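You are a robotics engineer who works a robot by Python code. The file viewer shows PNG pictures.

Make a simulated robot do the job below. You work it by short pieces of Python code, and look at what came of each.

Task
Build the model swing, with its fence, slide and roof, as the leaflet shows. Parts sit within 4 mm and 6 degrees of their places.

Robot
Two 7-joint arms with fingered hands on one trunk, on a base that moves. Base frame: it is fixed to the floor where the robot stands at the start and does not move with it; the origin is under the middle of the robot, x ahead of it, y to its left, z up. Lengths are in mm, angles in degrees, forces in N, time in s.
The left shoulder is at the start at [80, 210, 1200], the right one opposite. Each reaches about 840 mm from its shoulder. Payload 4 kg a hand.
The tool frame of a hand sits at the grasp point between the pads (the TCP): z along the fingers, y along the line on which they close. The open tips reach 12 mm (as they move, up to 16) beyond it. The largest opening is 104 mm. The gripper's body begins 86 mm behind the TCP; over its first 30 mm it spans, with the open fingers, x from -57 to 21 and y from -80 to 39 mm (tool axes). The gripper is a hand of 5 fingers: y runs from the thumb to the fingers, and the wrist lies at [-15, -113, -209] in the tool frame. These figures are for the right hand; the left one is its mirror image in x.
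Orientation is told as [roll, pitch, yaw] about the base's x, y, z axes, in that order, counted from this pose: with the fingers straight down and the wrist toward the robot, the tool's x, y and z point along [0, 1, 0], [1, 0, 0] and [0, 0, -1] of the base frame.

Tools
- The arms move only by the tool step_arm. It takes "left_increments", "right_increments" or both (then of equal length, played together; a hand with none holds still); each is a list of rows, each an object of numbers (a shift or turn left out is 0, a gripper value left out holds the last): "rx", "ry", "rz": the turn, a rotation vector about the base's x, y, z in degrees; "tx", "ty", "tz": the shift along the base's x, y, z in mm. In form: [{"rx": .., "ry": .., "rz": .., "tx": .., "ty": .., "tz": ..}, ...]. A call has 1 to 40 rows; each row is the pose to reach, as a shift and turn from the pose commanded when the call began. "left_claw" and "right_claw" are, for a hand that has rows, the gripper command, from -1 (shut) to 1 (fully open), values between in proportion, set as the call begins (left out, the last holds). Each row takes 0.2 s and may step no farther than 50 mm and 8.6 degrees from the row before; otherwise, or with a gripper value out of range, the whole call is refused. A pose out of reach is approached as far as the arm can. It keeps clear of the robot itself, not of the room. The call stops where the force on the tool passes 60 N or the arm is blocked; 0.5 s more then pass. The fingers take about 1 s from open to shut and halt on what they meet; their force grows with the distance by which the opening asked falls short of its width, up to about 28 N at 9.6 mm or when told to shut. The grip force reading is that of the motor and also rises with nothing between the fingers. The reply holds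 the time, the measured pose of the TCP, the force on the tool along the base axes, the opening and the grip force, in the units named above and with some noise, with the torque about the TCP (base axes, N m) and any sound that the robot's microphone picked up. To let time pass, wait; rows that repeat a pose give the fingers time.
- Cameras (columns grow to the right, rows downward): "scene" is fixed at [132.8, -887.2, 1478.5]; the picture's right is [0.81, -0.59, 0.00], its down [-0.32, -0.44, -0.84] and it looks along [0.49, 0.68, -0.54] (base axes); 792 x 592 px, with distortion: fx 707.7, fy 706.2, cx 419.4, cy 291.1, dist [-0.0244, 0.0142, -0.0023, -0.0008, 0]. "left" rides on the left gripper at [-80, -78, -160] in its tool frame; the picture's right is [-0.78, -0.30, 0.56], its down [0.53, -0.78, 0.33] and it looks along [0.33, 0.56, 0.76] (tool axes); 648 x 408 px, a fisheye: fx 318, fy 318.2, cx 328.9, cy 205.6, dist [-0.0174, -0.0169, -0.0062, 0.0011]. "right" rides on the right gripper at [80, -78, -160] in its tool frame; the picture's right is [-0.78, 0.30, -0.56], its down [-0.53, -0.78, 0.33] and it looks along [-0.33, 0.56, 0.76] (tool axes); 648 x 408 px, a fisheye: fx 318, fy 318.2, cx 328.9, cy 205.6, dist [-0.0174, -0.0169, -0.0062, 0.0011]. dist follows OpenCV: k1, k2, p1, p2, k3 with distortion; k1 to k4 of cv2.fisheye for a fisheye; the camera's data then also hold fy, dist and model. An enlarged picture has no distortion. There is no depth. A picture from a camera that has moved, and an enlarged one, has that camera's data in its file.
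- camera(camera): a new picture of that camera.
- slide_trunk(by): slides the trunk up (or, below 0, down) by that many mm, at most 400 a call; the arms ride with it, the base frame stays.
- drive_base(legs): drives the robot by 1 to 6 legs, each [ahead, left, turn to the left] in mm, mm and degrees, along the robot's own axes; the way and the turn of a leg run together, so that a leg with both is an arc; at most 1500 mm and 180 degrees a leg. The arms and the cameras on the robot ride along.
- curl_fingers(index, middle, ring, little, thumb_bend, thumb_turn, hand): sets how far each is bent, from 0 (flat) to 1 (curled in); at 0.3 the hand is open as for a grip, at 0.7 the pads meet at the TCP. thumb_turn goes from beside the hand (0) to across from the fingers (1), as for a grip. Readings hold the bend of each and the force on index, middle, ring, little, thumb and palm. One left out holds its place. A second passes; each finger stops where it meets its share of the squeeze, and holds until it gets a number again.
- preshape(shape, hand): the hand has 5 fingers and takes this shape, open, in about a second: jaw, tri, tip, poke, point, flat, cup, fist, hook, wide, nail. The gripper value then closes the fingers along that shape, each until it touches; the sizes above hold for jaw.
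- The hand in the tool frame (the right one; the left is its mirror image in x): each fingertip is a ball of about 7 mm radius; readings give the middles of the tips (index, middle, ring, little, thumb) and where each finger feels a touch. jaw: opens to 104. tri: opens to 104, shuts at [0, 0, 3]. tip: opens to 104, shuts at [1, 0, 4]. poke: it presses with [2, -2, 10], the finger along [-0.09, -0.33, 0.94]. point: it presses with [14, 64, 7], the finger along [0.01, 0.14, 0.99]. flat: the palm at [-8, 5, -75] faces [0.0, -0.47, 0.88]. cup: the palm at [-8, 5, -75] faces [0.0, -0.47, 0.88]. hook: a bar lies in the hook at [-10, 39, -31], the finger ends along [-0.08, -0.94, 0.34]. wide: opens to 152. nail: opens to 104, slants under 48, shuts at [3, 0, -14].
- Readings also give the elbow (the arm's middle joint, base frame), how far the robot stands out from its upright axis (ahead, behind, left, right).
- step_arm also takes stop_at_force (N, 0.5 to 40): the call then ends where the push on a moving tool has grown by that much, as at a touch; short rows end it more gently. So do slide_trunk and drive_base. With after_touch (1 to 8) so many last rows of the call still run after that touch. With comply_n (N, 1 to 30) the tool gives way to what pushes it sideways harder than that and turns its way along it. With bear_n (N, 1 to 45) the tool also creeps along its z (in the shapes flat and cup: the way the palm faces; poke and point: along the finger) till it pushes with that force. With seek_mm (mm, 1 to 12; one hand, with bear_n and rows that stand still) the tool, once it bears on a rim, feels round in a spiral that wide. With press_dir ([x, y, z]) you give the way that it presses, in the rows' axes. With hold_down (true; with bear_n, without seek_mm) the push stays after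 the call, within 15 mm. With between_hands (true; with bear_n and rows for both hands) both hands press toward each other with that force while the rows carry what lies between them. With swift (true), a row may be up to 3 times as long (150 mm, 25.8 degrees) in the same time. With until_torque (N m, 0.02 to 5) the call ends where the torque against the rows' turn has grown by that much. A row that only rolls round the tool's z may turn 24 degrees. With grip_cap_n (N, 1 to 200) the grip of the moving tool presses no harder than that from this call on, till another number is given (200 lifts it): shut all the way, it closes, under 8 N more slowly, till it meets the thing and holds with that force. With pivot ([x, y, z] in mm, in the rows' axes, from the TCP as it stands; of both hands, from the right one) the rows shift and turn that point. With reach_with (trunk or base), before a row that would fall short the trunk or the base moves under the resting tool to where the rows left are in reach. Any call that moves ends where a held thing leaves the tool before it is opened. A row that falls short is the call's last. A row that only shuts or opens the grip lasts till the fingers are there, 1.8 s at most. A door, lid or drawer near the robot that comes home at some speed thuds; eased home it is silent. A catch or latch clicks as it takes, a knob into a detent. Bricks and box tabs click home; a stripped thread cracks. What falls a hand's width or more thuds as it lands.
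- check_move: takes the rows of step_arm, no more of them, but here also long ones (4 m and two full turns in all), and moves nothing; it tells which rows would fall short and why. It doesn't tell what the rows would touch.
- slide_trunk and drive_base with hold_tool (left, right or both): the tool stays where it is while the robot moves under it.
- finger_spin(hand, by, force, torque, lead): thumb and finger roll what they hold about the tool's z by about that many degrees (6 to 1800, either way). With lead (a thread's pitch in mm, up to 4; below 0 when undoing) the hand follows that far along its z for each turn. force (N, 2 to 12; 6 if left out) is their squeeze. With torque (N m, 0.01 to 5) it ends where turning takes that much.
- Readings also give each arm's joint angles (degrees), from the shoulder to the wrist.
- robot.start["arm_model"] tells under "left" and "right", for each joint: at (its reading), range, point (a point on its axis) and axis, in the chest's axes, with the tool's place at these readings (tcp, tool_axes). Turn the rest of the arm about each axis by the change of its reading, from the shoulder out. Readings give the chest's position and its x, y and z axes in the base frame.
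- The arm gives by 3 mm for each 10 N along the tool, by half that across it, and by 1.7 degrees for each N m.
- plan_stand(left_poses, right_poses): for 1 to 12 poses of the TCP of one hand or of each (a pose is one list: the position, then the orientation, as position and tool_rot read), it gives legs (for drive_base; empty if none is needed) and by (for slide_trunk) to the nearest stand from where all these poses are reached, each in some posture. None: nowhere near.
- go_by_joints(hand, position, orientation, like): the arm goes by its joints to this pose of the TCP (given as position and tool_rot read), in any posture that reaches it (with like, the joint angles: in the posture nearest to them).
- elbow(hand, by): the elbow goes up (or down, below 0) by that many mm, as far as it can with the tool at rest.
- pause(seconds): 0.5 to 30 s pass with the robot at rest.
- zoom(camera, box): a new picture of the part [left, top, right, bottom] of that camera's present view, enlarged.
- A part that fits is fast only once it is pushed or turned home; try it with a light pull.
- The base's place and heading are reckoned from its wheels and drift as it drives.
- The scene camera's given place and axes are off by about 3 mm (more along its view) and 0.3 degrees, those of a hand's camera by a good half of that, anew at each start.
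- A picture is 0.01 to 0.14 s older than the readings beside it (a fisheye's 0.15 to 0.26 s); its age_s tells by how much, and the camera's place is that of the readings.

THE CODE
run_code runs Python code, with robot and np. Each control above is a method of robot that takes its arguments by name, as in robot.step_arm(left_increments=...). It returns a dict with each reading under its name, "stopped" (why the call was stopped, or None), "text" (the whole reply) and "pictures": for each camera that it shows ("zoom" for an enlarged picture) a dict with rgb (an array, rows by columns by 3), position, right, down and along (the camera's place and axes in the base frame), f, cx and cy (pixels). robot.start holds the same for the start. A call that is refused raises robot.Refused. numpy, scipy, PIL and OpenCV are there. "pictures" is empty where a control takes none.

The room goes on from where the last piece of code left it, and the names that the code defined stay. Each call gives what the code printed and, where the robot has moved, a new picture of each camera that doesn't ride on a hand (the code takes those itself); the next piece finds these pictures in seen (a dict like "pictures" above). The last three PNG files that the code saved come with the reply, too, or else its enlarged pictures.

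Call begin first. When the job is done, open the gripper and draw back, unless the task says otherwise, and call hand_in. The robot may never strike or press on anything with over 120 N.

Request:
begin()

```text
The code runs in /workdir/runs/start0.
time_s: 0.0
left_position: [541.7, 43.1, 1150.8]
left_tool_rot: [0.1, -0.1, 0.0]
left_force: [0.2, 0.4, 0.3]
left_ft_torque: [0.01, 0.03, 0.03]
left_gripper_width: 103.7
left_grasp_force: 0.1
left_shape: jaw
left_bend: [0.3, 0.3, 0.3, 0.3, 0.3, 0.97]
left_finger forces: [0.0, 0.1, 0.0, 0.0, 0.0, 0.0]
left_fingertips: [[-6.0, 58.2, 2.7], [10.4, 59.4, 3.8], [28.1, 59.5, 0.0], [42.9, 56.4, -19.4], [0.5, -59.5, 2.3]]
left_joint angles: [-36.3, 71.7, 17.2, 86.7, -35.1, -115.5, -1.8]
left_elbow: [301.3, 39.7, 1089.5]
right_position: [454.1, -312.0, 1160.9]
right_tool_rot: [0.1, 0.1, 0.0]
right_force: [-0.5, -0.1, -0.4]
right_ft_torque: [0.0, 0.03, 0.0]
right_gripper_width: 103.4
right_grasp_force: 0.0
right_shape: jaw
right_bend: [0.3, 0.3, 0.3, 0.3, 0.3, 0.97]
right_finger forces: [0.0, 0.0, 0.0, 0.1, 0.1, 0.0]
right_fingertips: [[5.8, 57.4, 2.7], [-10.4, 59.5, 4.5], [-27.6, 58.9, 0.5], [-43.2, 57.4, -19.4], [-0.2, -59.2, 1.9]]
right_joint angles: [56.2, 78.3, -34.4, 106.0, 64.6, -115.4, 25.8]
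right_elbow: [230.5, -457.7, 1120.4]
trunk travel left (down, up): [-575.0, 265.0]
robot x, y, heading: [-1.7, 1.9, -0.2]
stands out: [618.0, 270.0, 299.0, 534.0]
chest position: [3.8, -1.1, 1200.4]
chest axes: [[1.0, 0.0, -0.0027], [0.0, 1.0, 0.0014], [0.0027, -0.0014, 1.0]]
at 0 s; pictures: scene
```

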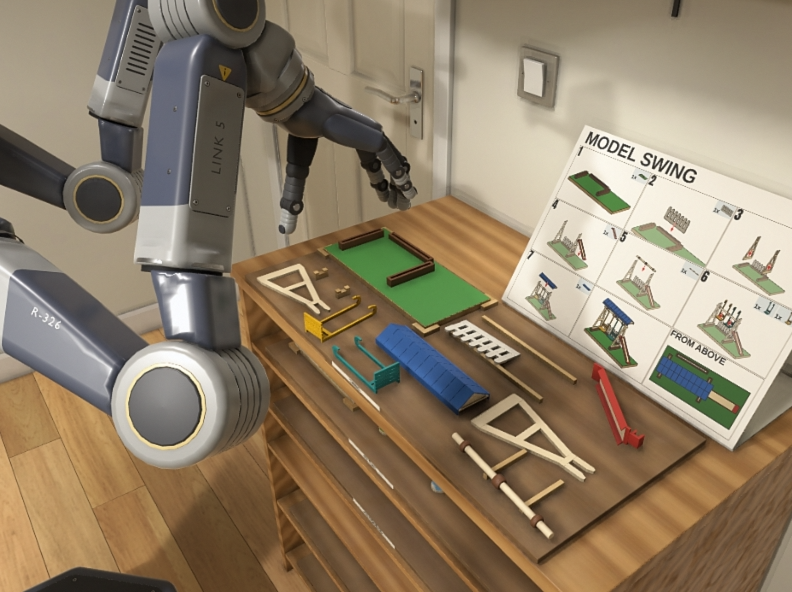

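```python
import os, json
from PIL import Image
print({k:(v if k not in('pictures','text') else '...') for k,v in robot.start.items()})
def save(p,name):
    Image.fromarray(p['rgb']).save(name)
r=robot.zoom(camera='scene',box=[500,115,792,455])
p=r['pictures']['zoom']; print({k:v for k,v in p.items() if k!='rgb'},p['rgb'].shape)
save(p,'z1.png')
r=robot.zoom(camera='scene',box=[240,200,520,420]); save(r['pictures']['zoom'],'z2.png')
r=robot.zoom(camera='scene',box=[400,310,700,560]); save(r['pictures']['zoom'],'z3.png')
```

```text
{'stopped': None, 'text': '...', 'time_s': 0.0, 'left_position': [541.7, 43.1, 1150.8], 'left_tool_rot': [0.1, -0.1, 0.0], 'left_force': [0.2, 0.4, 0.3], 'left_ft_torque': [0.01, 0.03, 0.03], 'left_gripper_width': 103.7, 'left_grasp_force': 0.1, 'left_shape': 'jaw', 'left_bend': [0.3, 0.3, 0.3, 0.3, 0.3, 0.97], 'left_finger forces': [0.0, 0.1, 0.0, 0.0, 0.0, 0.0], 'left_fingertips': [[-6.0, 58.2, 2.7], [10.4, 59.4, 3.8], [28.1, 59.5, 0.0], [42.9, 56.4, -19.4], [0.5, -59.5, 2.3]], 'left_joint angles': [-36.3, 71.7, 17.2, 86.7, -35.1, -115.5, -1.8], 'left_elbow': [301.3, 39.7, 1089.5], 'right_position': [454.1, -312.0, 1160.9], 'right_tool_rot': [0.1, 0.1, 0.0], 'right_force': [-0.5, -0.1, -0.4], 'right_ft_torque': [0.0, 0.03, 0.0], 'right_gripper_width': 103.4, 'right_grasp_force': 0.0, 'right_shape': 'jaw', 'right_bend': [0.3, 0.3, 0.3, 0.3, 0.3, 0.97], 'right_finger forces': [0.0, 0.0, 0.0, 0.1, 0.1, 0.0], 'right_fingertips': [[5.8, 57.4, 2.7], [-10.4, 59.5, 4.5], [-27.6, 58.9, 0.5], [-43.2, 57.4, -19.4], [-0.2, -59.2, 1.9]], 'right_joint angles': [56.2, 78.3, -34.4, 106.0, 64.6, -115.4, 25.8], 'right_elbow': [230.5, -457.7, 1120.4], 'trunk travel left (down, up)': [-575.0, 265.0], 'robot x, y, heading': [-1.7, 1.9, -0.2], 'stands out': [618.0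, 270.0, 299.0, 534.0], 'chest position': [3.8, -1.1, 1200.4], 'chest axes': [[1.0, 0.0, -0.0027], [0.0, 1.0, 0.0014], [0.0027, -0.0014, 1.0]], 'pictures': '...', 'arm_model': {'left': {'at': [-36.29, 71.73, 17.22, 86.69, -35.13, -115.48, -1.82], 'range': [[-107.0, 107.0], [-66.0, 124.0], [-147.0, 147.0], [2.0, 147.0], [-164.0, 164.0], [-115.0, 115.0], [-172.0, 172.0]], 'point': [[76.6, 211.8, 70.0], [76.8, 211.7, 0.0], [145.7, 161.1, -27.9], [298.4, 41.7, -111.3], [327.5, 55.9, -18.8], [420.8, 62.0, 162.5], [463.2, 61.9, 106.8]], 'axis': [[-0.0027, 0.0014, 1.0], [-0.5918, -0.8061, -0.0005], [-0.7663, 0.5624, 0.3106], [-0.4913, -0.8244, 0.281], [-0.4576, -0.0301, -0.8886], [0.0247, -0.9995, 0.0212], [-0.6055, 0.0019, 0.7958]], 'slides': [False, False, False, False, False, False, False], 'tcp': [535.3, 46.6, -46.1], 'tool_axes': [[0.0006, 1.0, -0.0019], [1.0, -0.0006, 0.0047], [0.0047, -0.0019, -1.0]]}, 'right': {'at': [56.15, 78.32, -34.38, 106.0, 64.6, -115.42, 25.81], 'range': [[-107.0, 107.0], [-66.0, 124.0], [-147.0, 147.0], [2.0, 147.0], [-164.0, 164.0], [-115.0, 115.0], [-172.0, 172.0]], 'point': [[76.6, -208.2, 70.6], [76.8, -208.3, 0.6], [125.9, -281.5, -17.4], [229.4, -455.9, -75.5], [253.0, -403.4, 3.8], [332.1, -323.0, 173.8], [374.4, -323.1, 118.1]], 'axis': [[0.0027, -0.0014, -1.0], [-0.8305, -0.557, -0.0015], [0.546, -0.8136, -0.1998], [-0.6232, -0.5538, 0.5521], [0.3876, 0.3944, 0.8332], [0.3462, -0.9, 0.2649], [0.6052, -0.0015, -0.796]], 'slides': [False, False, False, False, False, False, False], 'tcp': [446.5, -308.3, -35.0], 'tool_axes': [[0.0005, 1.0, -0.0015], [1.0, -0.0005, 0.0043], [0.0043, -0.0015, -1.0]]}}}
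{'position': array([ 132.8, -887.2, 1478.5]), 'right': array([ 0.8098, -0.5867,  0.    ]), 'down': array([-0.3155, -0.4354, -0.8432]), 'along': array([ 0.4947,  0.6828, -0.5376]), 'f': 1211.5, 'cx': 64.0, 'cy': 303.0, 'age_s': 0.02} (588, 792, 3)
at 0 s; pictures: z1.png, z2.png, z3.png
```

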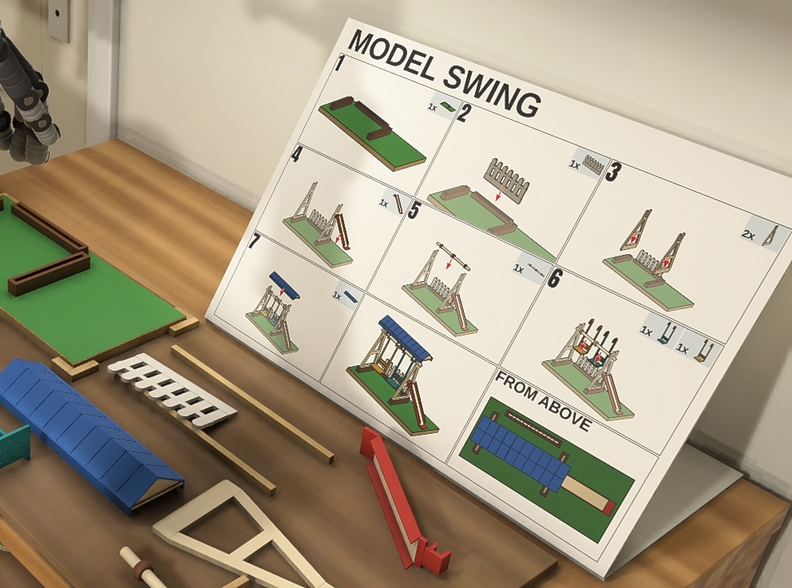

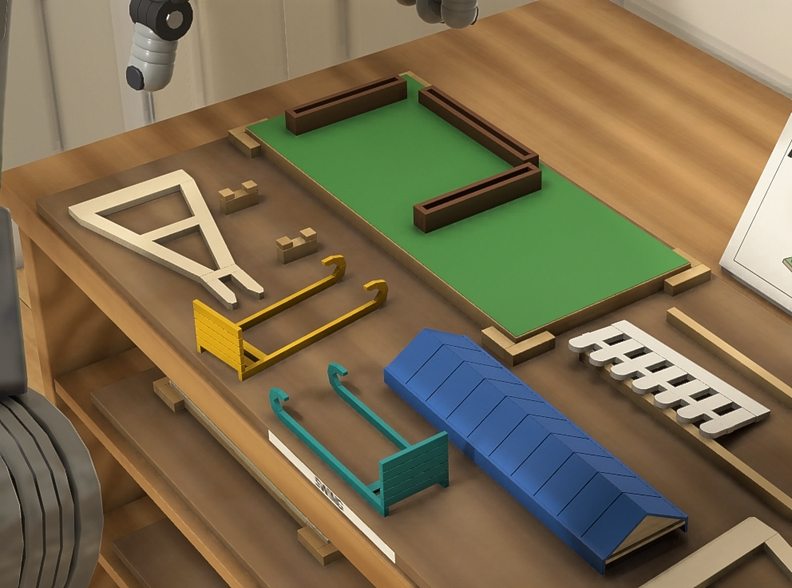

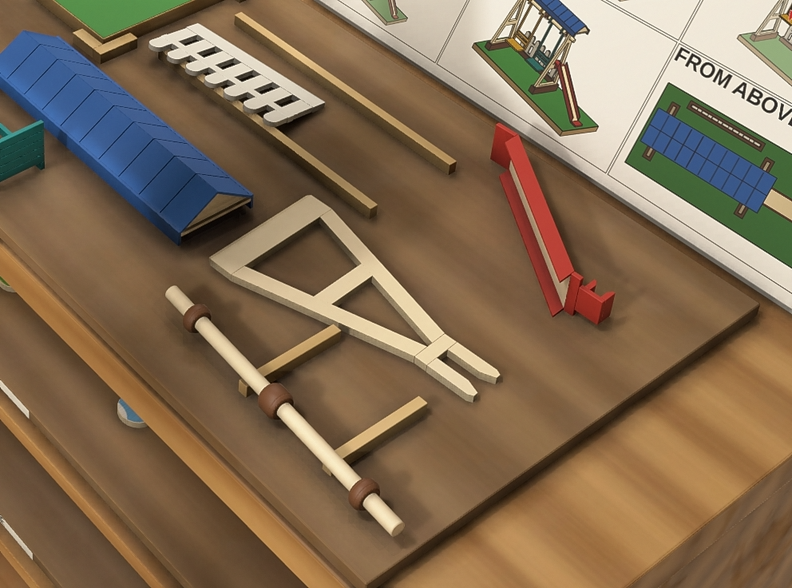

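```python
def Z(box,name,cam='scene'):
    r=robot.zoom(camera=cam,box=box); p=r['pictures']['zoom']; save(p,name); return p
Z([555,140,715,260],'z1.png')
Z([680,190,792,345],'z2.png')
Z([530,195,680,310],'z3.png')
```

```text
at 0 s; pictures: z1.png, z2.png, z3.png
```

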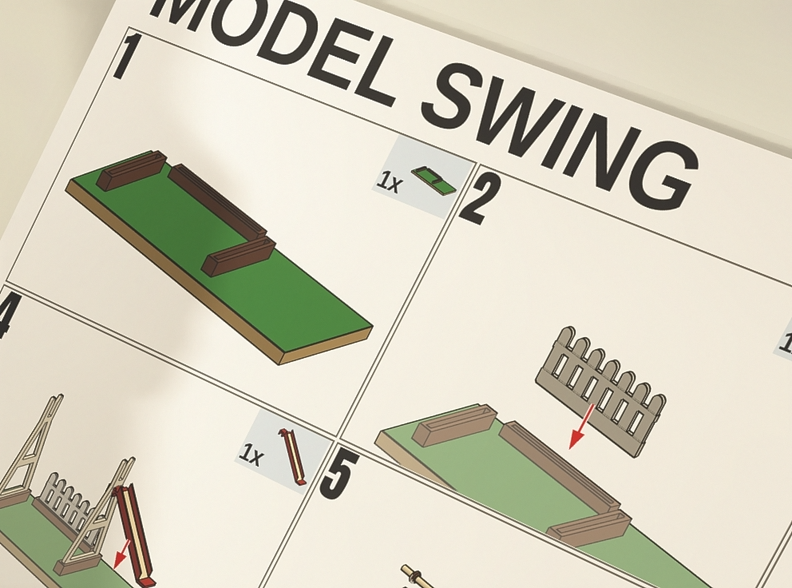

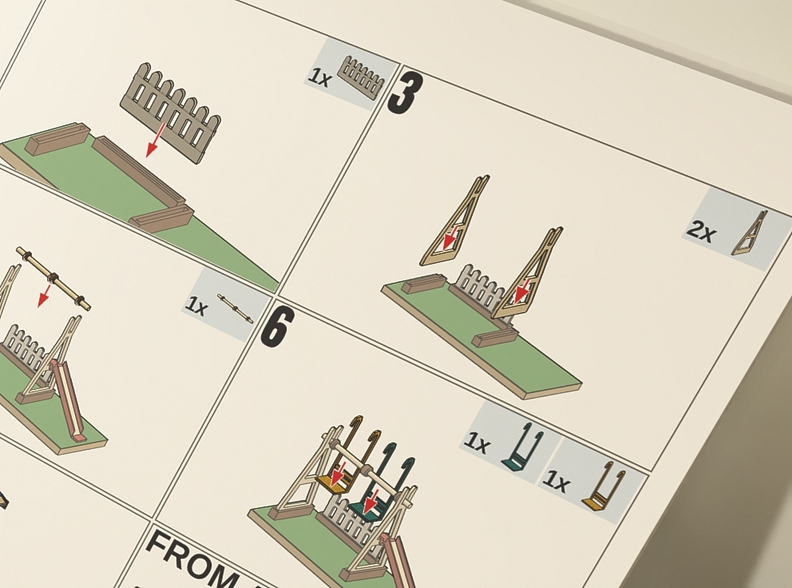

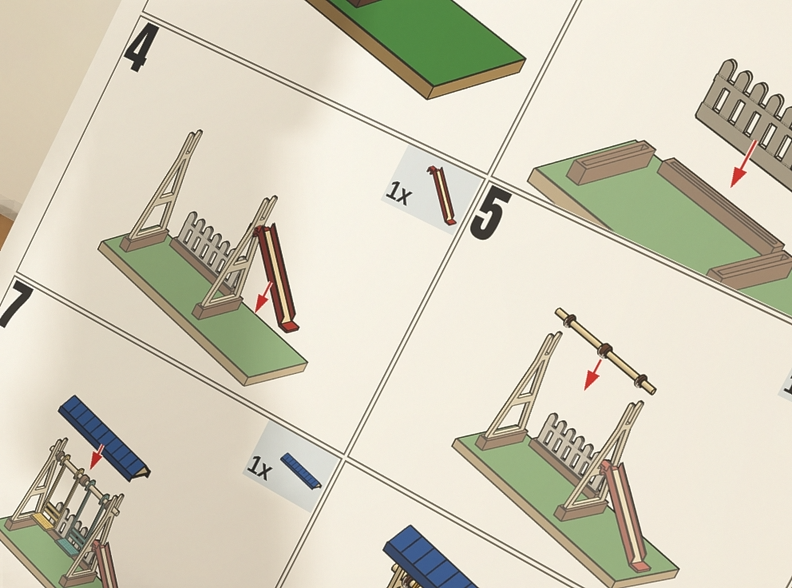

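```python
Z([565,280,675,380],'z1.png')
Z([640,320,770,430],'z2.png')
Z([505,250,595,335],'z3.png')
```

```text
at 0 s; pictures: z1.png, z2.png, z3.png
```

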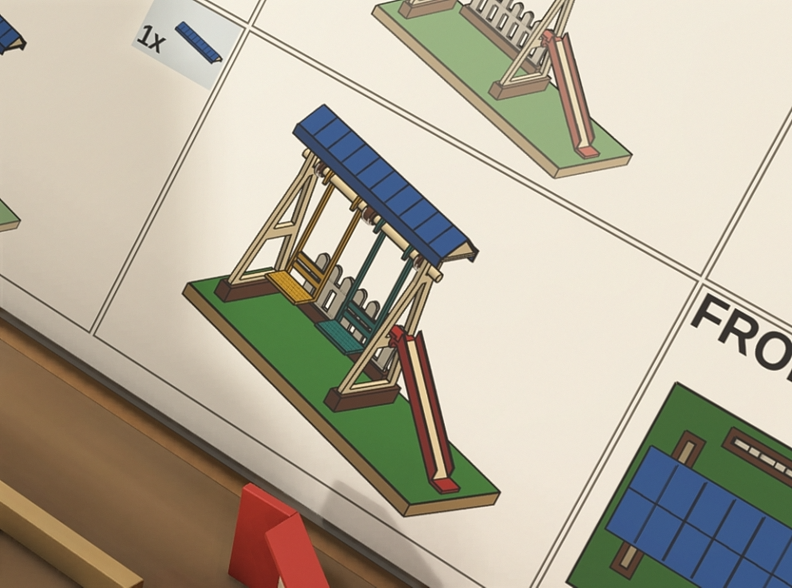

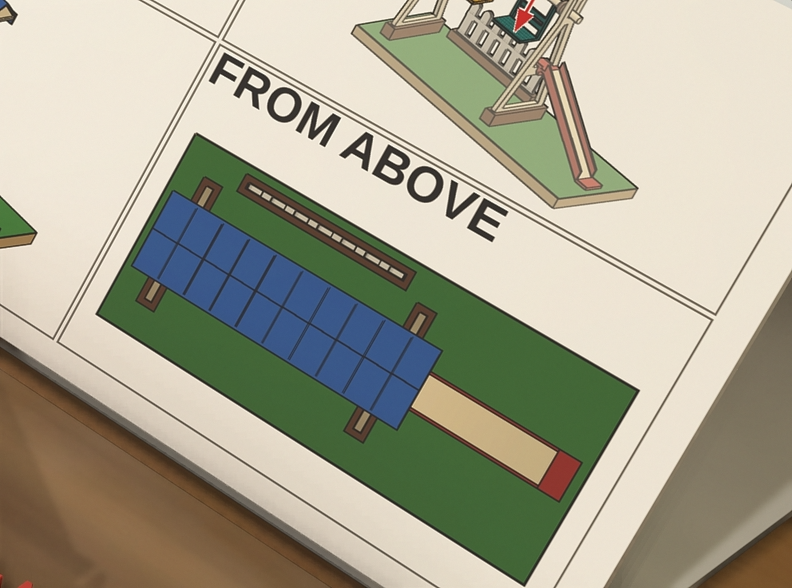

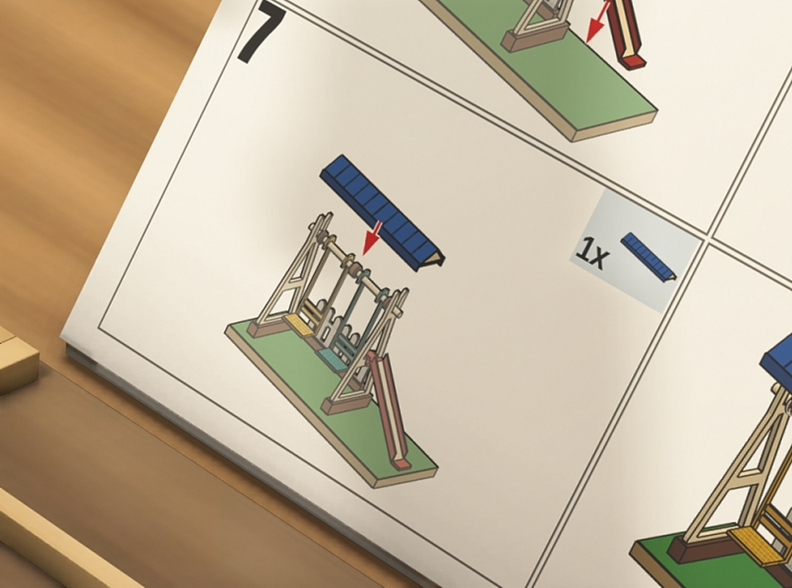

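```python
Z([690,290,760,360],'z1.png')
Z([580,292,650,372],'z2.png')
Z([735,290,792,332],'z3.png')
```

```text
at 0 s; pictures: z1.png, z2.png, z3.png
```

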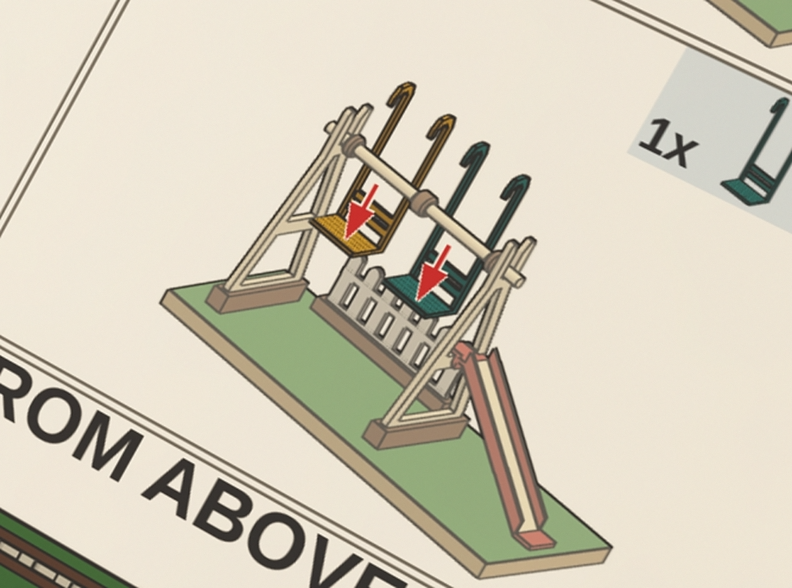

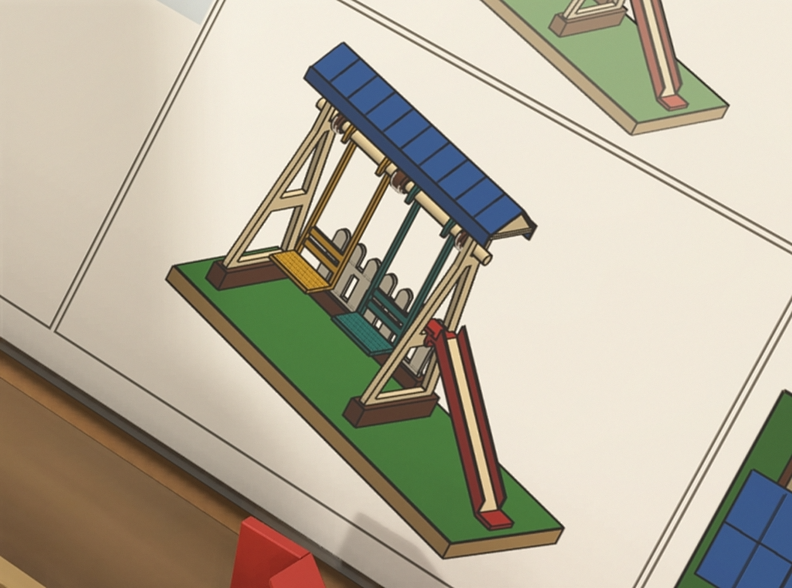

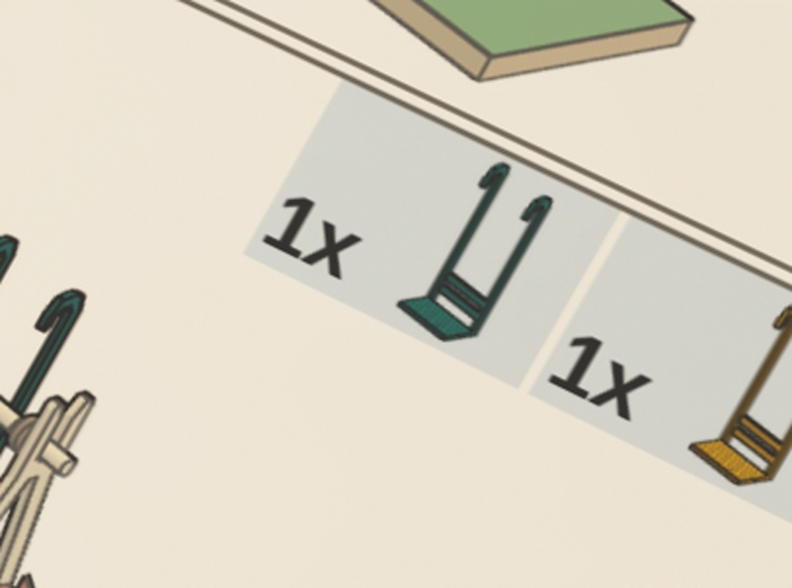

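```python
pl=robot.camera(camera='left')['pictures']['left']; save(pl,'l.png')
pr=robot.camera(camera='right')['pictures']['right']; save(pr,'r.png')
print({k:v for k,v in pl.items() if k!='rgb'})
print({k:v for k,v in pr.items() if k!='rgb'})
ps=robot.start['pictures']['scene']
print({k:v for k,v in ps.items() if k!='rgb'})
```

```text
{'position': array([ 463.4,  -37.3, 1310.9]), 'right': array([-0.2964, -0.7756, -0.5574]), 'down': array([-0.7771,  0.5351, -0.3314]), 'along': array([ 0.5553,  0.335 , -0.7612]), 'f': 318.0, 'cx': 328.9, 'cy': 205.6, 'fy': 318.2, 'dist': array([-0.0174, -0.0169, -0.0062,  0.0011]), 'model': 'fisheye', 'age_s': 0.19}
{'position': array([ 375. , -230.9, 1322.5]), 'right': array([ 0.2952, -0.7779,  0.5547]), 'down': array([-0.7778, -0.5328, -0.3333]), 'along': array([ 0.5548, -0.3331, -0.7624]), 'f': 318.0, 'cx': 328.9, 'cy': 205.6, 'fy': 318.2, 'dist': array([-0.0174, -0.0169, -0.0062,  0.0011]), 'model': 'fisheye', 'age_s': 0.191}
{'position': array([ 132.8, -887.2, 1478.5]), 'right': array([ 0.8098, -0.5867,  0.    ]), 'down': array([-0.3155, -0.4354, -0.8432]), 'along': array([ 0.4947,  0.6828, -0.5376]), 'f': 707.7, 'cx': 419.4, 'cy': 291.1, 'fy': 706.2, 'dist': array([-0.0244,  0.0142, -0.0023, -0.0008,  0.    ]), 'model': 'radial', 'age_s': 0.02}
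at 0 s; pictures: l.png, r.png
```

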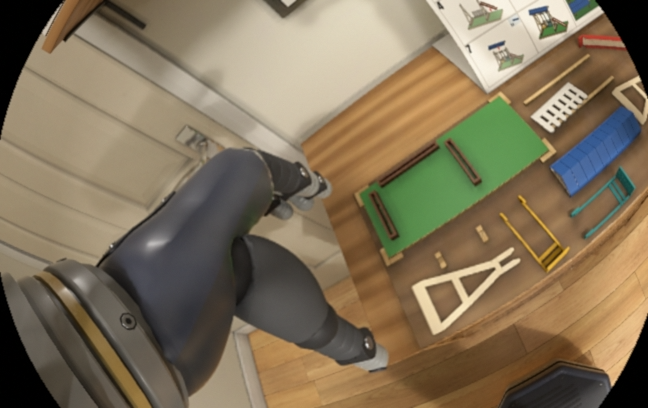

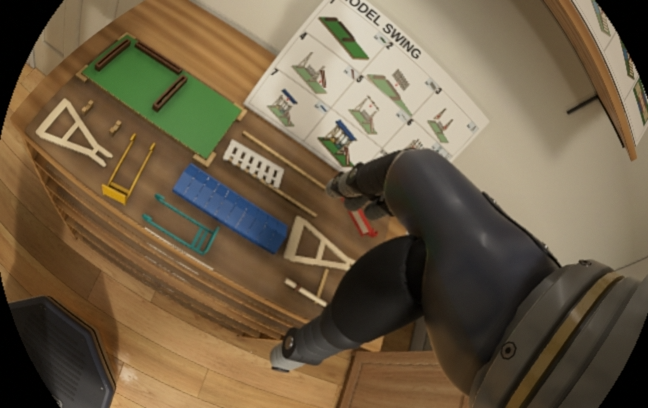

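```python
import cv2, time
from scipy.spatial.transform import Rotation as Rot
from scipy.optimize import least_squares
np.set_printoptions(precision=1,suppress=True,linewidth=150)
def camR(p): return np.array([p['right'],p['down'],p['along']],float)
def proj(p,X):
    X=np.atleast_2d(np.asarray(X,float)); c=(X-np.asarray(p['position']))@camR(p).T
    fx=p['f']; fy=p.get('fy',fx); m=p.get('model')
    if m=='fisheye':
        r=np.hypot(c[:,0],c[:,1]); th=np.arctan2(r,c[:,2]); k=p['dist']
        td=th*(1+k[0]*th**2+k[1]*th**4+k[2]*th**6+k[3]*th**8); s=td/np.maximum(r,1e-9)
        x=c[:,0]*s;y=c[:,1]*s
    else:
        x=c[:,0]/c[:,2];y=c[:,1]/c[:,2]
        if m=='radial':
            k1,k2,p1,p2,k3=p['dist']; r2=x*x+y*y; f=1+k1*r2+k2*r2**2+k3*r2**3
            x,y=x*f+2*p1*x*y+p2*(r2+2*x*x), y*f+p1*(r2+2*y*y)+2*p2*x*y
    return np.stack([fx*x+p['cx'],fy*y+p['cy']],1)
def ray(p,u,v):
    fx=p['f']; fy=p.get('fy',fx); m=p.get('model')
    x=(u-p['cx'])/fx;y=(v-p['cy'])/fy
    if m=='fisheye':
        td=np.hypot(x,y);k=p['dist'];th=td
        for i in range(20): th=td/(1+k[0]*th**2+k[1]*th**4+k[2]*th**6+k[3]*th**8)
        d=np.array([x/td*np.sin(th),y/td*np.sin(th),np.cos(th)])
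    else:
        if m=='radial':
            K=np.array([[fx,0,p['cx']],[0,fy,p['cy']],[0,0,1]])
            x,y=cv2.undistortPoints(np.array([[[u,v]]],float),K,np.array(p['dist']))[0,0]
        d=np.array([x,y,1.]);d/=np.linalg.norm(d)
    d=camR(p).T@d
    return np.array(p['position'],float),d/np.linalg.norm(d)
def onz(p,u,v,z):
    o,d=ray(p,u,v); return o+d*(z-o[2])/d[2]
def onplane(p,u,v,P,n):
    o,d=ray(p,u,v); n=np.asarray(n,float); return o+d*((np.asarray(P)-o)@n)/(d@n)
def tri(*obs):
    A=np.zeros((3,3));b=np.zeros(3);rs=[]
    for p,u,v in obs:
        o,d=ray(p,u,v);M=np.eye(3)-np.outer(d,d);A+=M;b+=M@o;rs.append((o,M))
    X=np.linalg.solve(A,b)
    return X,np.array([np.linalg.norm(M@(X-o)) for o,M in rs])
def ortho(p,z,x0,x1,y0,y1,s=2,grid=20):
    # top view: up = +x, right = -y
    W=int((y1-y0)*s);H=int((x1-x0)*s)
    ys=y1-(np.arange(W))/s; xs=x1-(np.arange(H))/s
    Y,X=np.meshgrid(ys,xs)
    uv=proj(p,np.stack([X.ravel(),Y.ravel(),np.full(X.size,z)],1)).astype(np.float32)
    im=cv2.remap(p['rgb'],uv[:,0].reshape(H,W),uv[:,1].reshape(H,W),cv2.INTER_CUBIC)
    im=np.ascontiguousarray(im)
    if grid:
        ov=im.copy()
        for x in np.arange(np.ceil(x0/grid)*grid,x1,grid):
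            v=int(round((x1-x)*s)); cv2.line(ov,(0,v),(W,v),(255,255,255),1)
        for y in np.arange(np.ceil(y0/grid)*grid,y1,grid):
            u=int(round((y1-y)*s)); cv2.line(ov,(u,0),(u,H),(255,255,255),1)
        im=cv2.addWeighted(ov,0.25,im,0.75,0)
        for x in np.arange(np.ceil(x0/grid)*grid,x1,grid):
            v=int(round((x1-x)*s)); cv2.putText(im,str(int(x)),(1,v+4),cv2.FONT_HERSHEY_SIMPLEX,0.38,(0,255,255),1)
        for y in np.arange(np.ceil(y0/grid)*grid,y1,grid):
            u=int(round((y1-y)*s)); cv2.putText(im,str(int(y)),(u-12,10),cv2.FONT_HERSHEY_SIMPLEX,0.38,(0,255,255),1)
    return im
def sv(im,name): Image.fromarray(im).save(name)
zs=Z([290,200,520,370],'z1.png')
zl=Z([340,80,570,280],'z2.png','left')
zr=Z([60,20,270,180],'z3.png','right')
for p in (zs,zl,zr): print({k:v for k,v in p.items() if k!='rgb'},p['rgb'].shape)
```

```text
{'position': array([ 132.8, -887.2, 1478.5]), 'right': array([ 0.8, -0.6,  0. ]), 'down': array([-0.3, -0.4, -0.8]), 'along': array([ 0.5,  0.7, -0.5]), 'f': 2434.1, 'cx': 445.4, 'cy': 314.5, 'age_s': 0.02} (588, 792, 3)
{'position': array([ 463.4,  -37.3, 1310.9]), 'right': array([-0.3, -0.8, -0.6]), 'down': array([-0.8,  0.5, -0.3]), 'along': array([ 0.6,  0.3, -0.8]), 'f': 627.6, 'cx': -22.0, 'cy': 401.1, 'age_s': 0.19} (648, 648, 3)
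{'position': array([ 375. , -230.9, 1322.5]), 'right': array([ 0.3, -0.8,  0.6]), 'down': array([-0.8, -0.5, -0.3]), 'along': array([ 0.6, -0.3, -0.8]), 'f': 475.2, 'cx': 737.2, 'cy': 597.6, 'age_s': 0.191} (648, 648, 3)
at 0 s; pictures: z1.png, z2.png, z3.png
```

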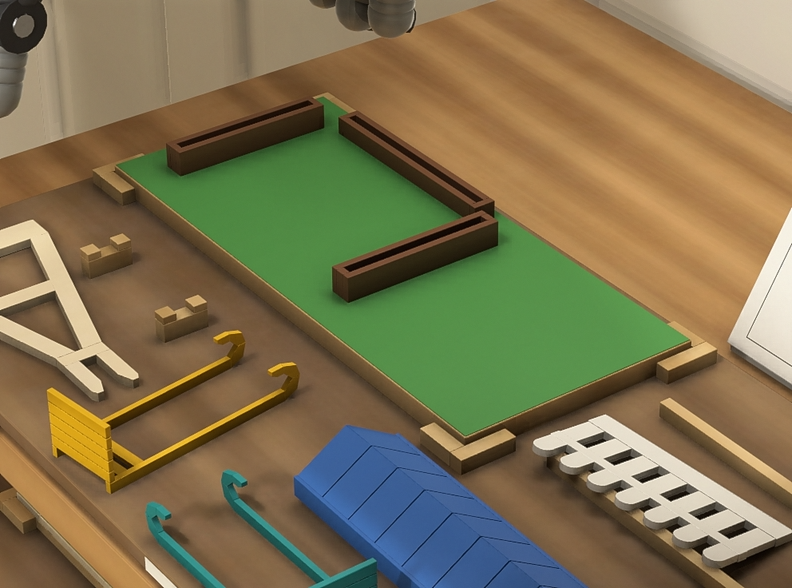

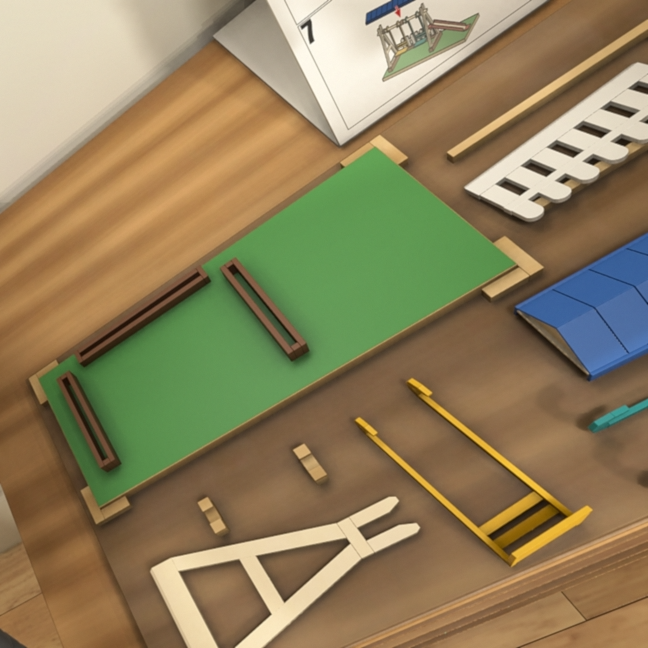

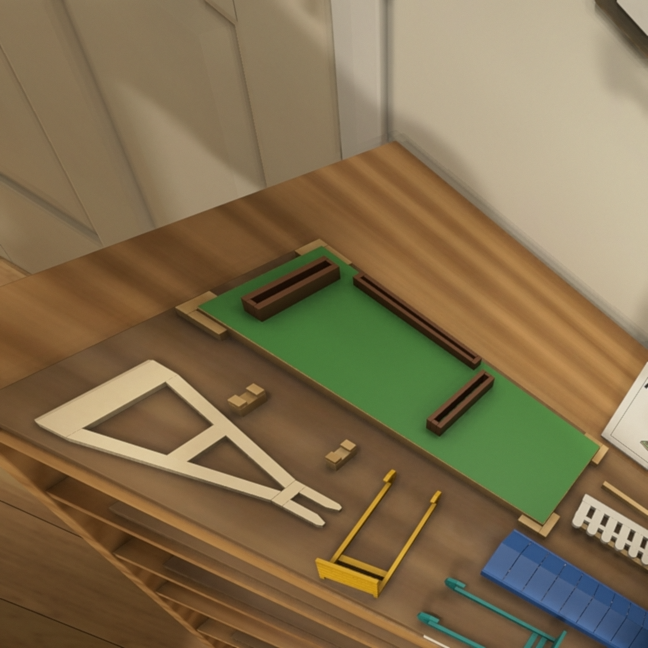

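```python
print(tri((zs,116,166),(zl,102,506),(zr,198,307)))
print(tri((zs,466,437),(zl,517,265),(zr,542,523)))
print(tri((zs,691,341),(zl,375,147),(zr,598,446)))
print(tri((zs,323,96),(zl,39,378),(zr,322,246)))
print('frame tip',tri((zs,137,377),(zl,397,499),(zr,341,507)))
print('socket',tri((zs,347,278),(zl,307,346),(zr,438,428)))
```

```text
(array([634.6,  92.1, 877.3]), array([2.1, 2.5, 4.1]))
(array([ 639.3, -201.5,  874.6]), array([1.9, 2.8, 4.1]))
(array([ 767.5, -199.9,  873.9]), array([2. , 3.2, 4.5]))
(array([762.5,  94.5, 877.2]), array([1.8, 2.3, 3.6]))
frame tip (array([551.9, -72.1, 869.7]), array([1.9, 2.3, 3.6]))
socket (array([656.8, -83.7, 889.2]), array([2.1, 2.5, 4. ]))
at 0 s; pictures: none, as the robot has not moved
```

```python
za=Z([240,200,520,420],'t.png'); zb=Z([400,310,700,560],'t.png'); zc=Z([310,290,560,450],'t.png')
os.remove('t.png')
sv(ortho(za,868,480,820,-300,140,2.2),'o1.png')
sv(ortho(zb,868,480,820,-700,-260,2.2),'o2.png')
sv(ortho(zc,868,480,820,-520,-100,2.2),'o3.png')
```

```text
at 0 s; pictures: o1.png, o2.png, o3.png
```

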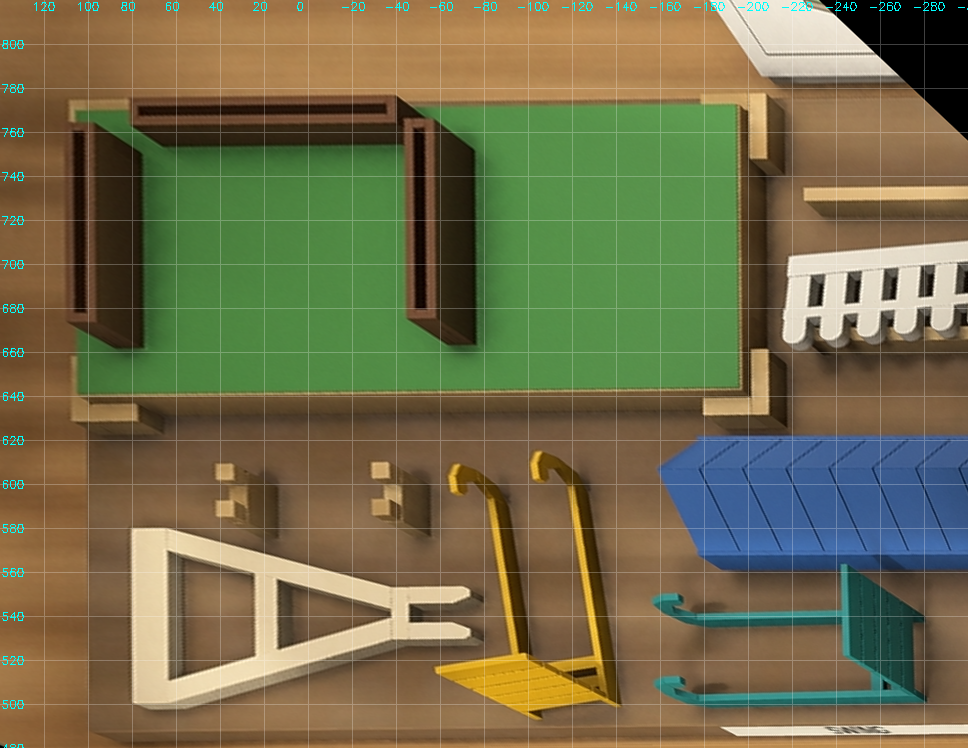

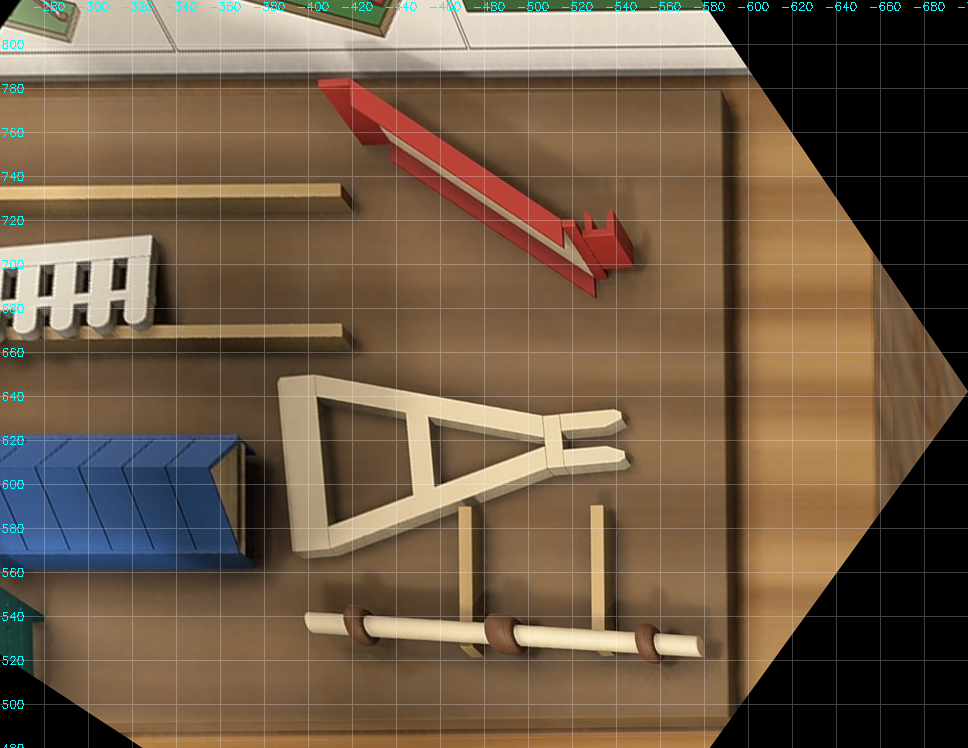

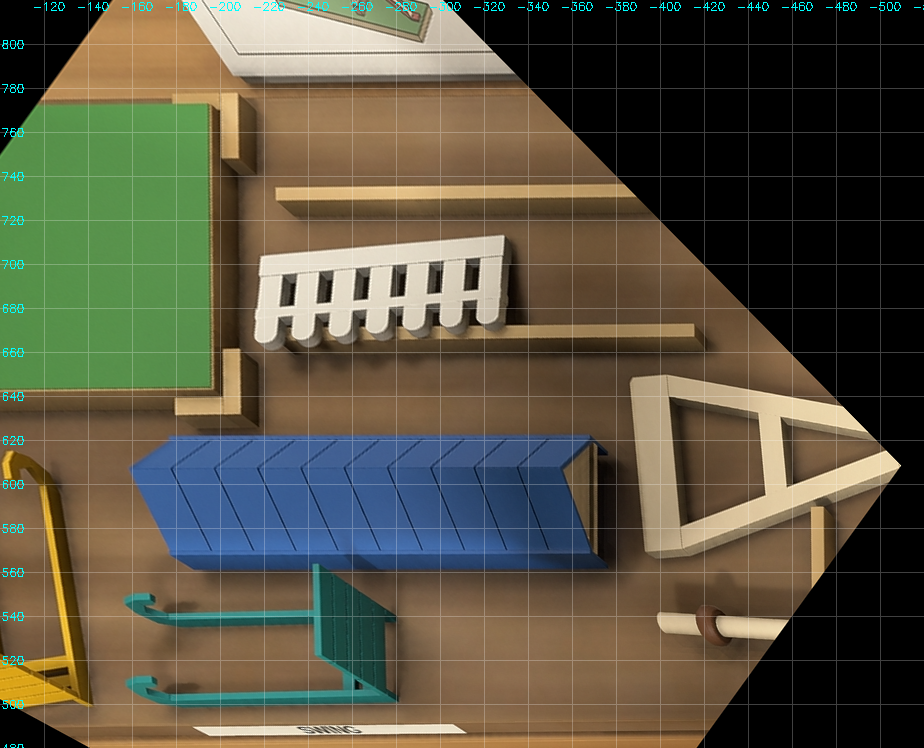

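```python
z_slide=Z([560,355,690,455],'z1.png')
z_fence=Z([425,300,545,390],'z2.png')
z_roof=Z([370,320,500,420],'z3.png')
```

```text
at 0 s; pictures: z1.png, z2.png, z3.png
```

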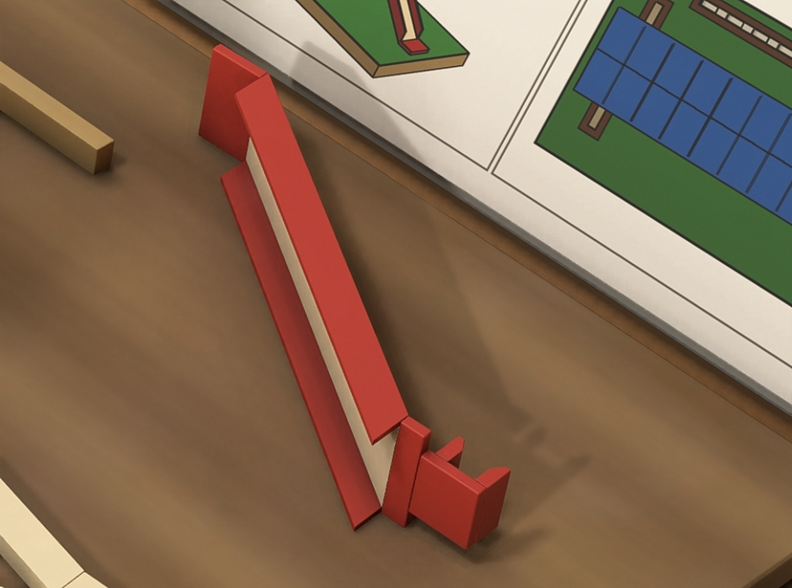

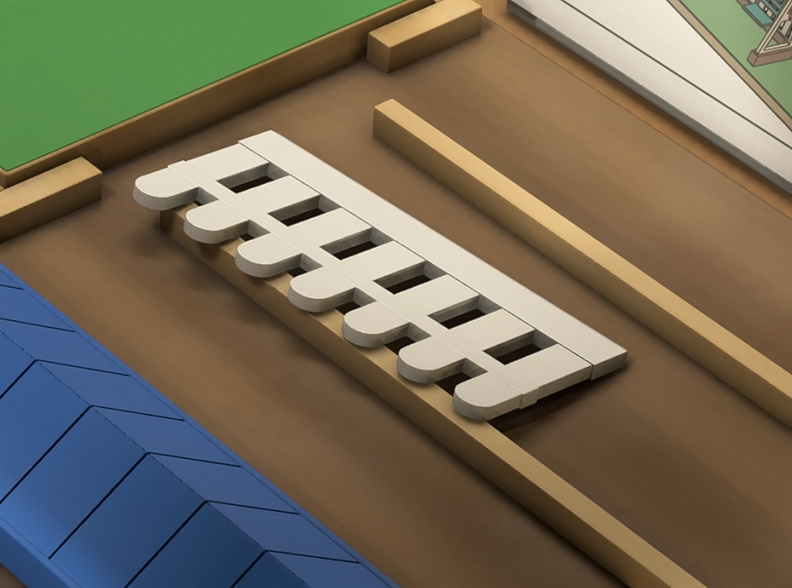

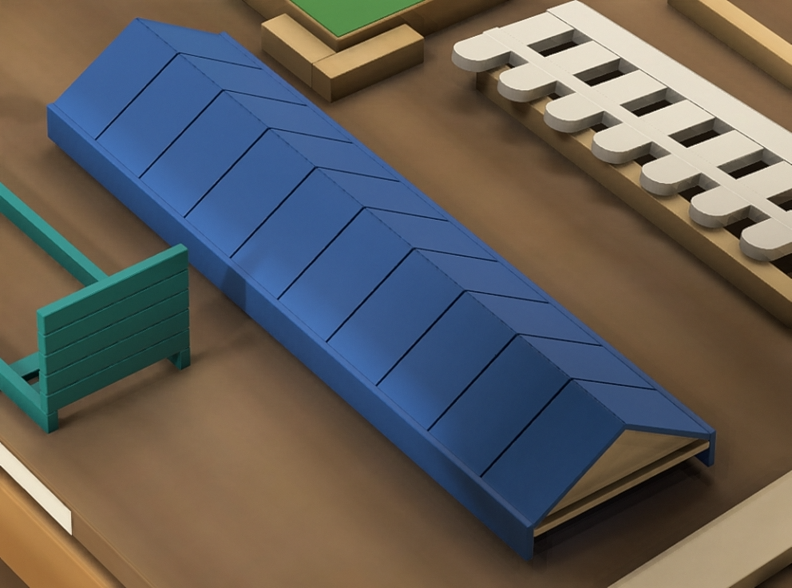

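```python
z_seats=Z([290,295,420,395],'z1.png')
z_fb=Z([465,385,605,490],'z2.png')
z_sock=Z([325,215,450,300],'z3.png')
```

```text
at 0 s; pictures: z1.png, z2.png, z3.png
```

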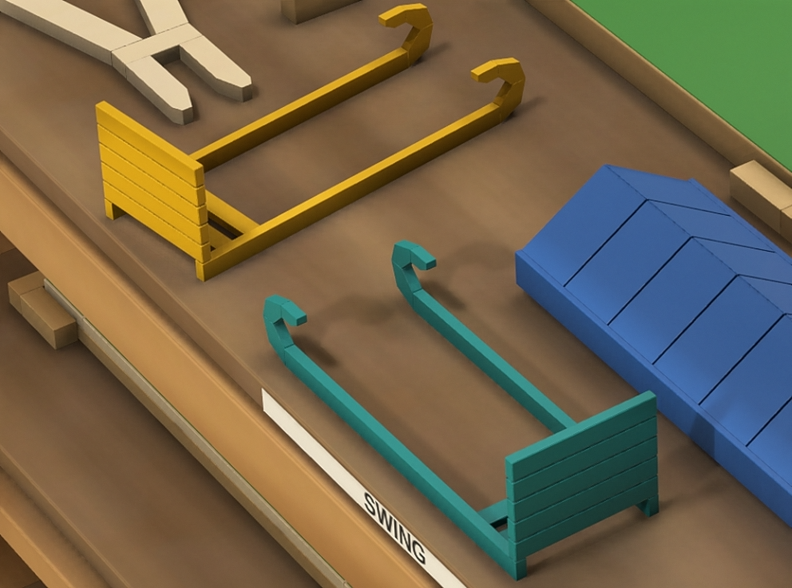

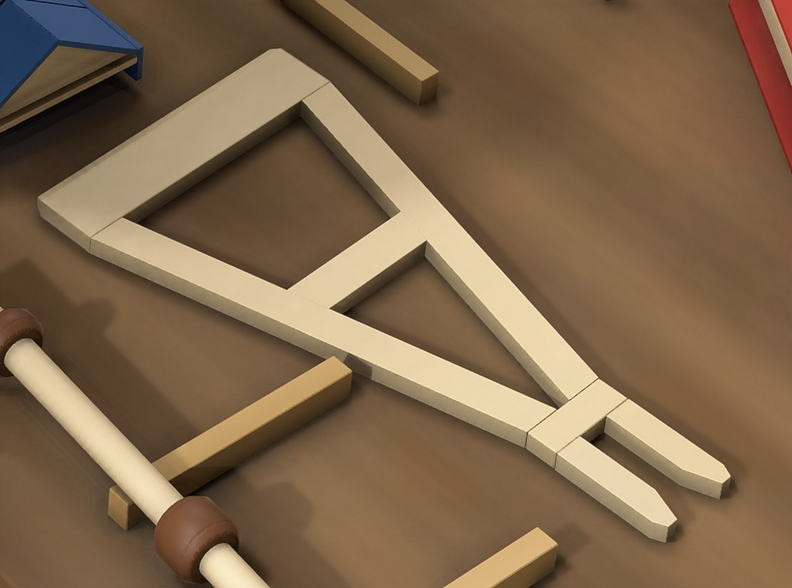

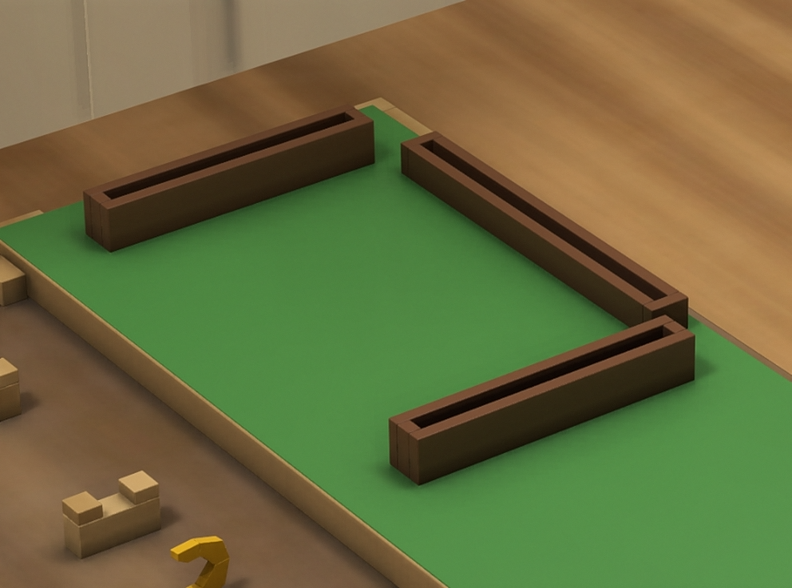

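```python
D0=np.array([[0,1,0],[1,0,0],[0,0,-1.]]).T
def rpy2R(rpy): return Rot.from_euler('xyz',rpy,degrees=True).as_matrix()@D0
def R2rpy(R): return Rot.from_matrix(R@D0.T).as_euler('xyz',degrees=True)
def rv(v): return Rot.from_rotvec(np.radians(np.asarray(v,float))).as_matrix()
def Rx(a): return rv([a,0,0])
def Ry(a): return rv([0,a,0])
def Rz(a): return rv([0,0,a])
def rvec(R): return np.degrees(Rot.from_matrix(R).as_rotvec())
AM=robot.start['arm_model']
def fk(hand,q,chest=np.array([3.8,-1.1,1200.4]),CA=np.eye(3),full=False):
    m=AM[hand]; R=np.eye(3);t=np.zeros(3); pts=[];axs=[]
    for i in range(7):
        a=np.array(m['axis'][i]);a=a/np.linalg.norm(a);p=np.array(m['point'][i])
        pts.append(R@p+t);axs.append(R@a)
        Ri=rv(a*(q[i]-m['at'][i])); ti=p-Ri@p
        t=R@ti+t;R=R@Ri
    P=CA@(R@np.array(m['tcp'])+t)+chest; RT=CA@R@np.array(m['tool_axes']).T
    if full: return P,RT,np.array(pts)@CA.T+chest,np.array(axs)@CA.T
    return P,RT
def ik(hand,P,R,q0,chest=np.array([3.8,-1.1,1200.4]),w=0.02):
    rg=np.array(AM[hand]['range']);q0=np.clip(np.array(q0,float),rg[:,0]+.1,rg[:,1]-.1)
    def f(q):
        p,r=fk(hand,q,chest); return np.r_[p-P,3*rvec(r@R.T),w*(q-q0)]
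    s=least_squares(f,q0,bounds=(rg[:,0],rg[:,1]))
    return s.x,np.linalg.norm(s.fun[:6])
print(fk('left',robot.start['left_joint angles'],full=True))
LAST=dict(robot.start)
def upd(r):
    global LAST
    for k,v in r.items():
        if k not in('pictures',): LAST[k]=v
    return r
def pose(h): return np.array(LAST[h+'_position'],float),rpy2R(LAST[h+'_tool_rot'])
r=robot.pause(seconds=0.5); print(r['text'])
r=robot.check_move(left_increments=[{'tz':-200}]); print(r['text']); print([k for k in r])
```

```text
(array([ 539. ,   45.3, 1154.1]), array([[ 0.,  1.,  0.],
       [ 1., -0., -0.],
       [-0.,  0., -1.]]), array([[  80.4,  210.7, 1270.4],
       [  80.6,  210.6, 1200.4],
       [ 149.5,  160. , 1172.5],
       [ 302.1,   40.6, 1089. ],
       [ 331.2,   54.7, 1181.5],
       [ 424.6,   60.7, 1362.8],
       [ 466.9,   60.6, 1307. ]]), array([[-0. ,  0. ,  1. ],
       [-0.6, -0.8, -0. ],
       [-0.8,  0.6,  0.3],
       [-0.5, -0.8,  0.3],
       [-0.5, -0. , -0.9],
       [ 0. , -1. ,  0. ],
       [-0.6,  0. ,  0.8]]))
time_s: 0.5
left_position: [541.3, 43.0, 1151.2]
left_tool_rot: [0.1, 0.0, 0.0]
left_force: [-0.3, 1.1, -0.3]
left_mean force: [0.41, -0.14, 0.24]
left_ft_torque: [-0.01, 0.01, 0.0]
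left_gripper_width: 103.7
left_grasp_force: 0.0
left_shape: jaw
left_bend: [0.3, 0.3, 0.3, 0.3, 0.3, 0.97]
left_finger forces: [0.1, 0.0, 0.1, 0.1, 0.0, 0.1]
left_fingertips: [[-6.0, 58.2, 2.7], [10.4, 59.4, 3.8], [28.1, 59.5, 0.0], [42.9, 56.4, -19.4], [0.5, -59.5, 2.3]]
left_joint angles: [-36.3, 71.8, 17.2, 86.6, -35.2, -115.6, -1.9]
left_elbow: [301.3, 39.7, 1089.5]
right_position: [453.7, -312.1, 1160.9]
right_tool_rot: [0.1, 0.1, 0.0]
right_force: [0.0, -0.4, -0.5]
right_mean force: [0.12, -0.19, -0.26]
right_ft_torque: [0.04, -0.01, -0.01]
right_gripper_width: 103.4
right_grasp_force: 0.1
right_shape: jaw
right_bend: [0.3, 0.3, 0.3, 0.3, 0.3, 0.97]
right_finger forces: [0.1, 0.1, 0.0, 0.0, 0.0, 0.0]
right_fingertips: [[5.8, 57.4, 2.7], [-10.4, 59.5, 4.5], [-27.6, 58.9, 0.5], [-43.2, 57.4, -19.4], [-0.2, -59.2, 1.9]]
right_joint angles: [56.2, 78.3, -34.3, 106.0, 64.7, -115.5, 25.8]
right_elbow: [230.5, -457.7, 1120.4]
trunk travel left (down, up): [-575.0, 265.0]
robot x, y, heading: [-1.7, 1.9, -0.2]
stands out: [617.0, 270.0, 299.0, 534.0]
chest position: [3.8, -1.1, 1200.4]
chest axes: [[1.0, 0.0, -0.0027], [0.0, 1.0, 0.0014], [0.0027, -0.0014, 1.0]]
every row is in reach
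left fingertips at the last pose, as now bent (base frame): [[598.0, 38.0, 948.0], [599.0, 55.0, 947.0], [600.0, 72.0, 951.0], [597.0, 87.0, 970.0], [481.0, 45.0, 949.0]]
['stopped', 'text', 'every row is in reach', 'left fingertips at the last pose, as now bent (base frame)', 'pictures']
at 1 s; pictures: scene
```

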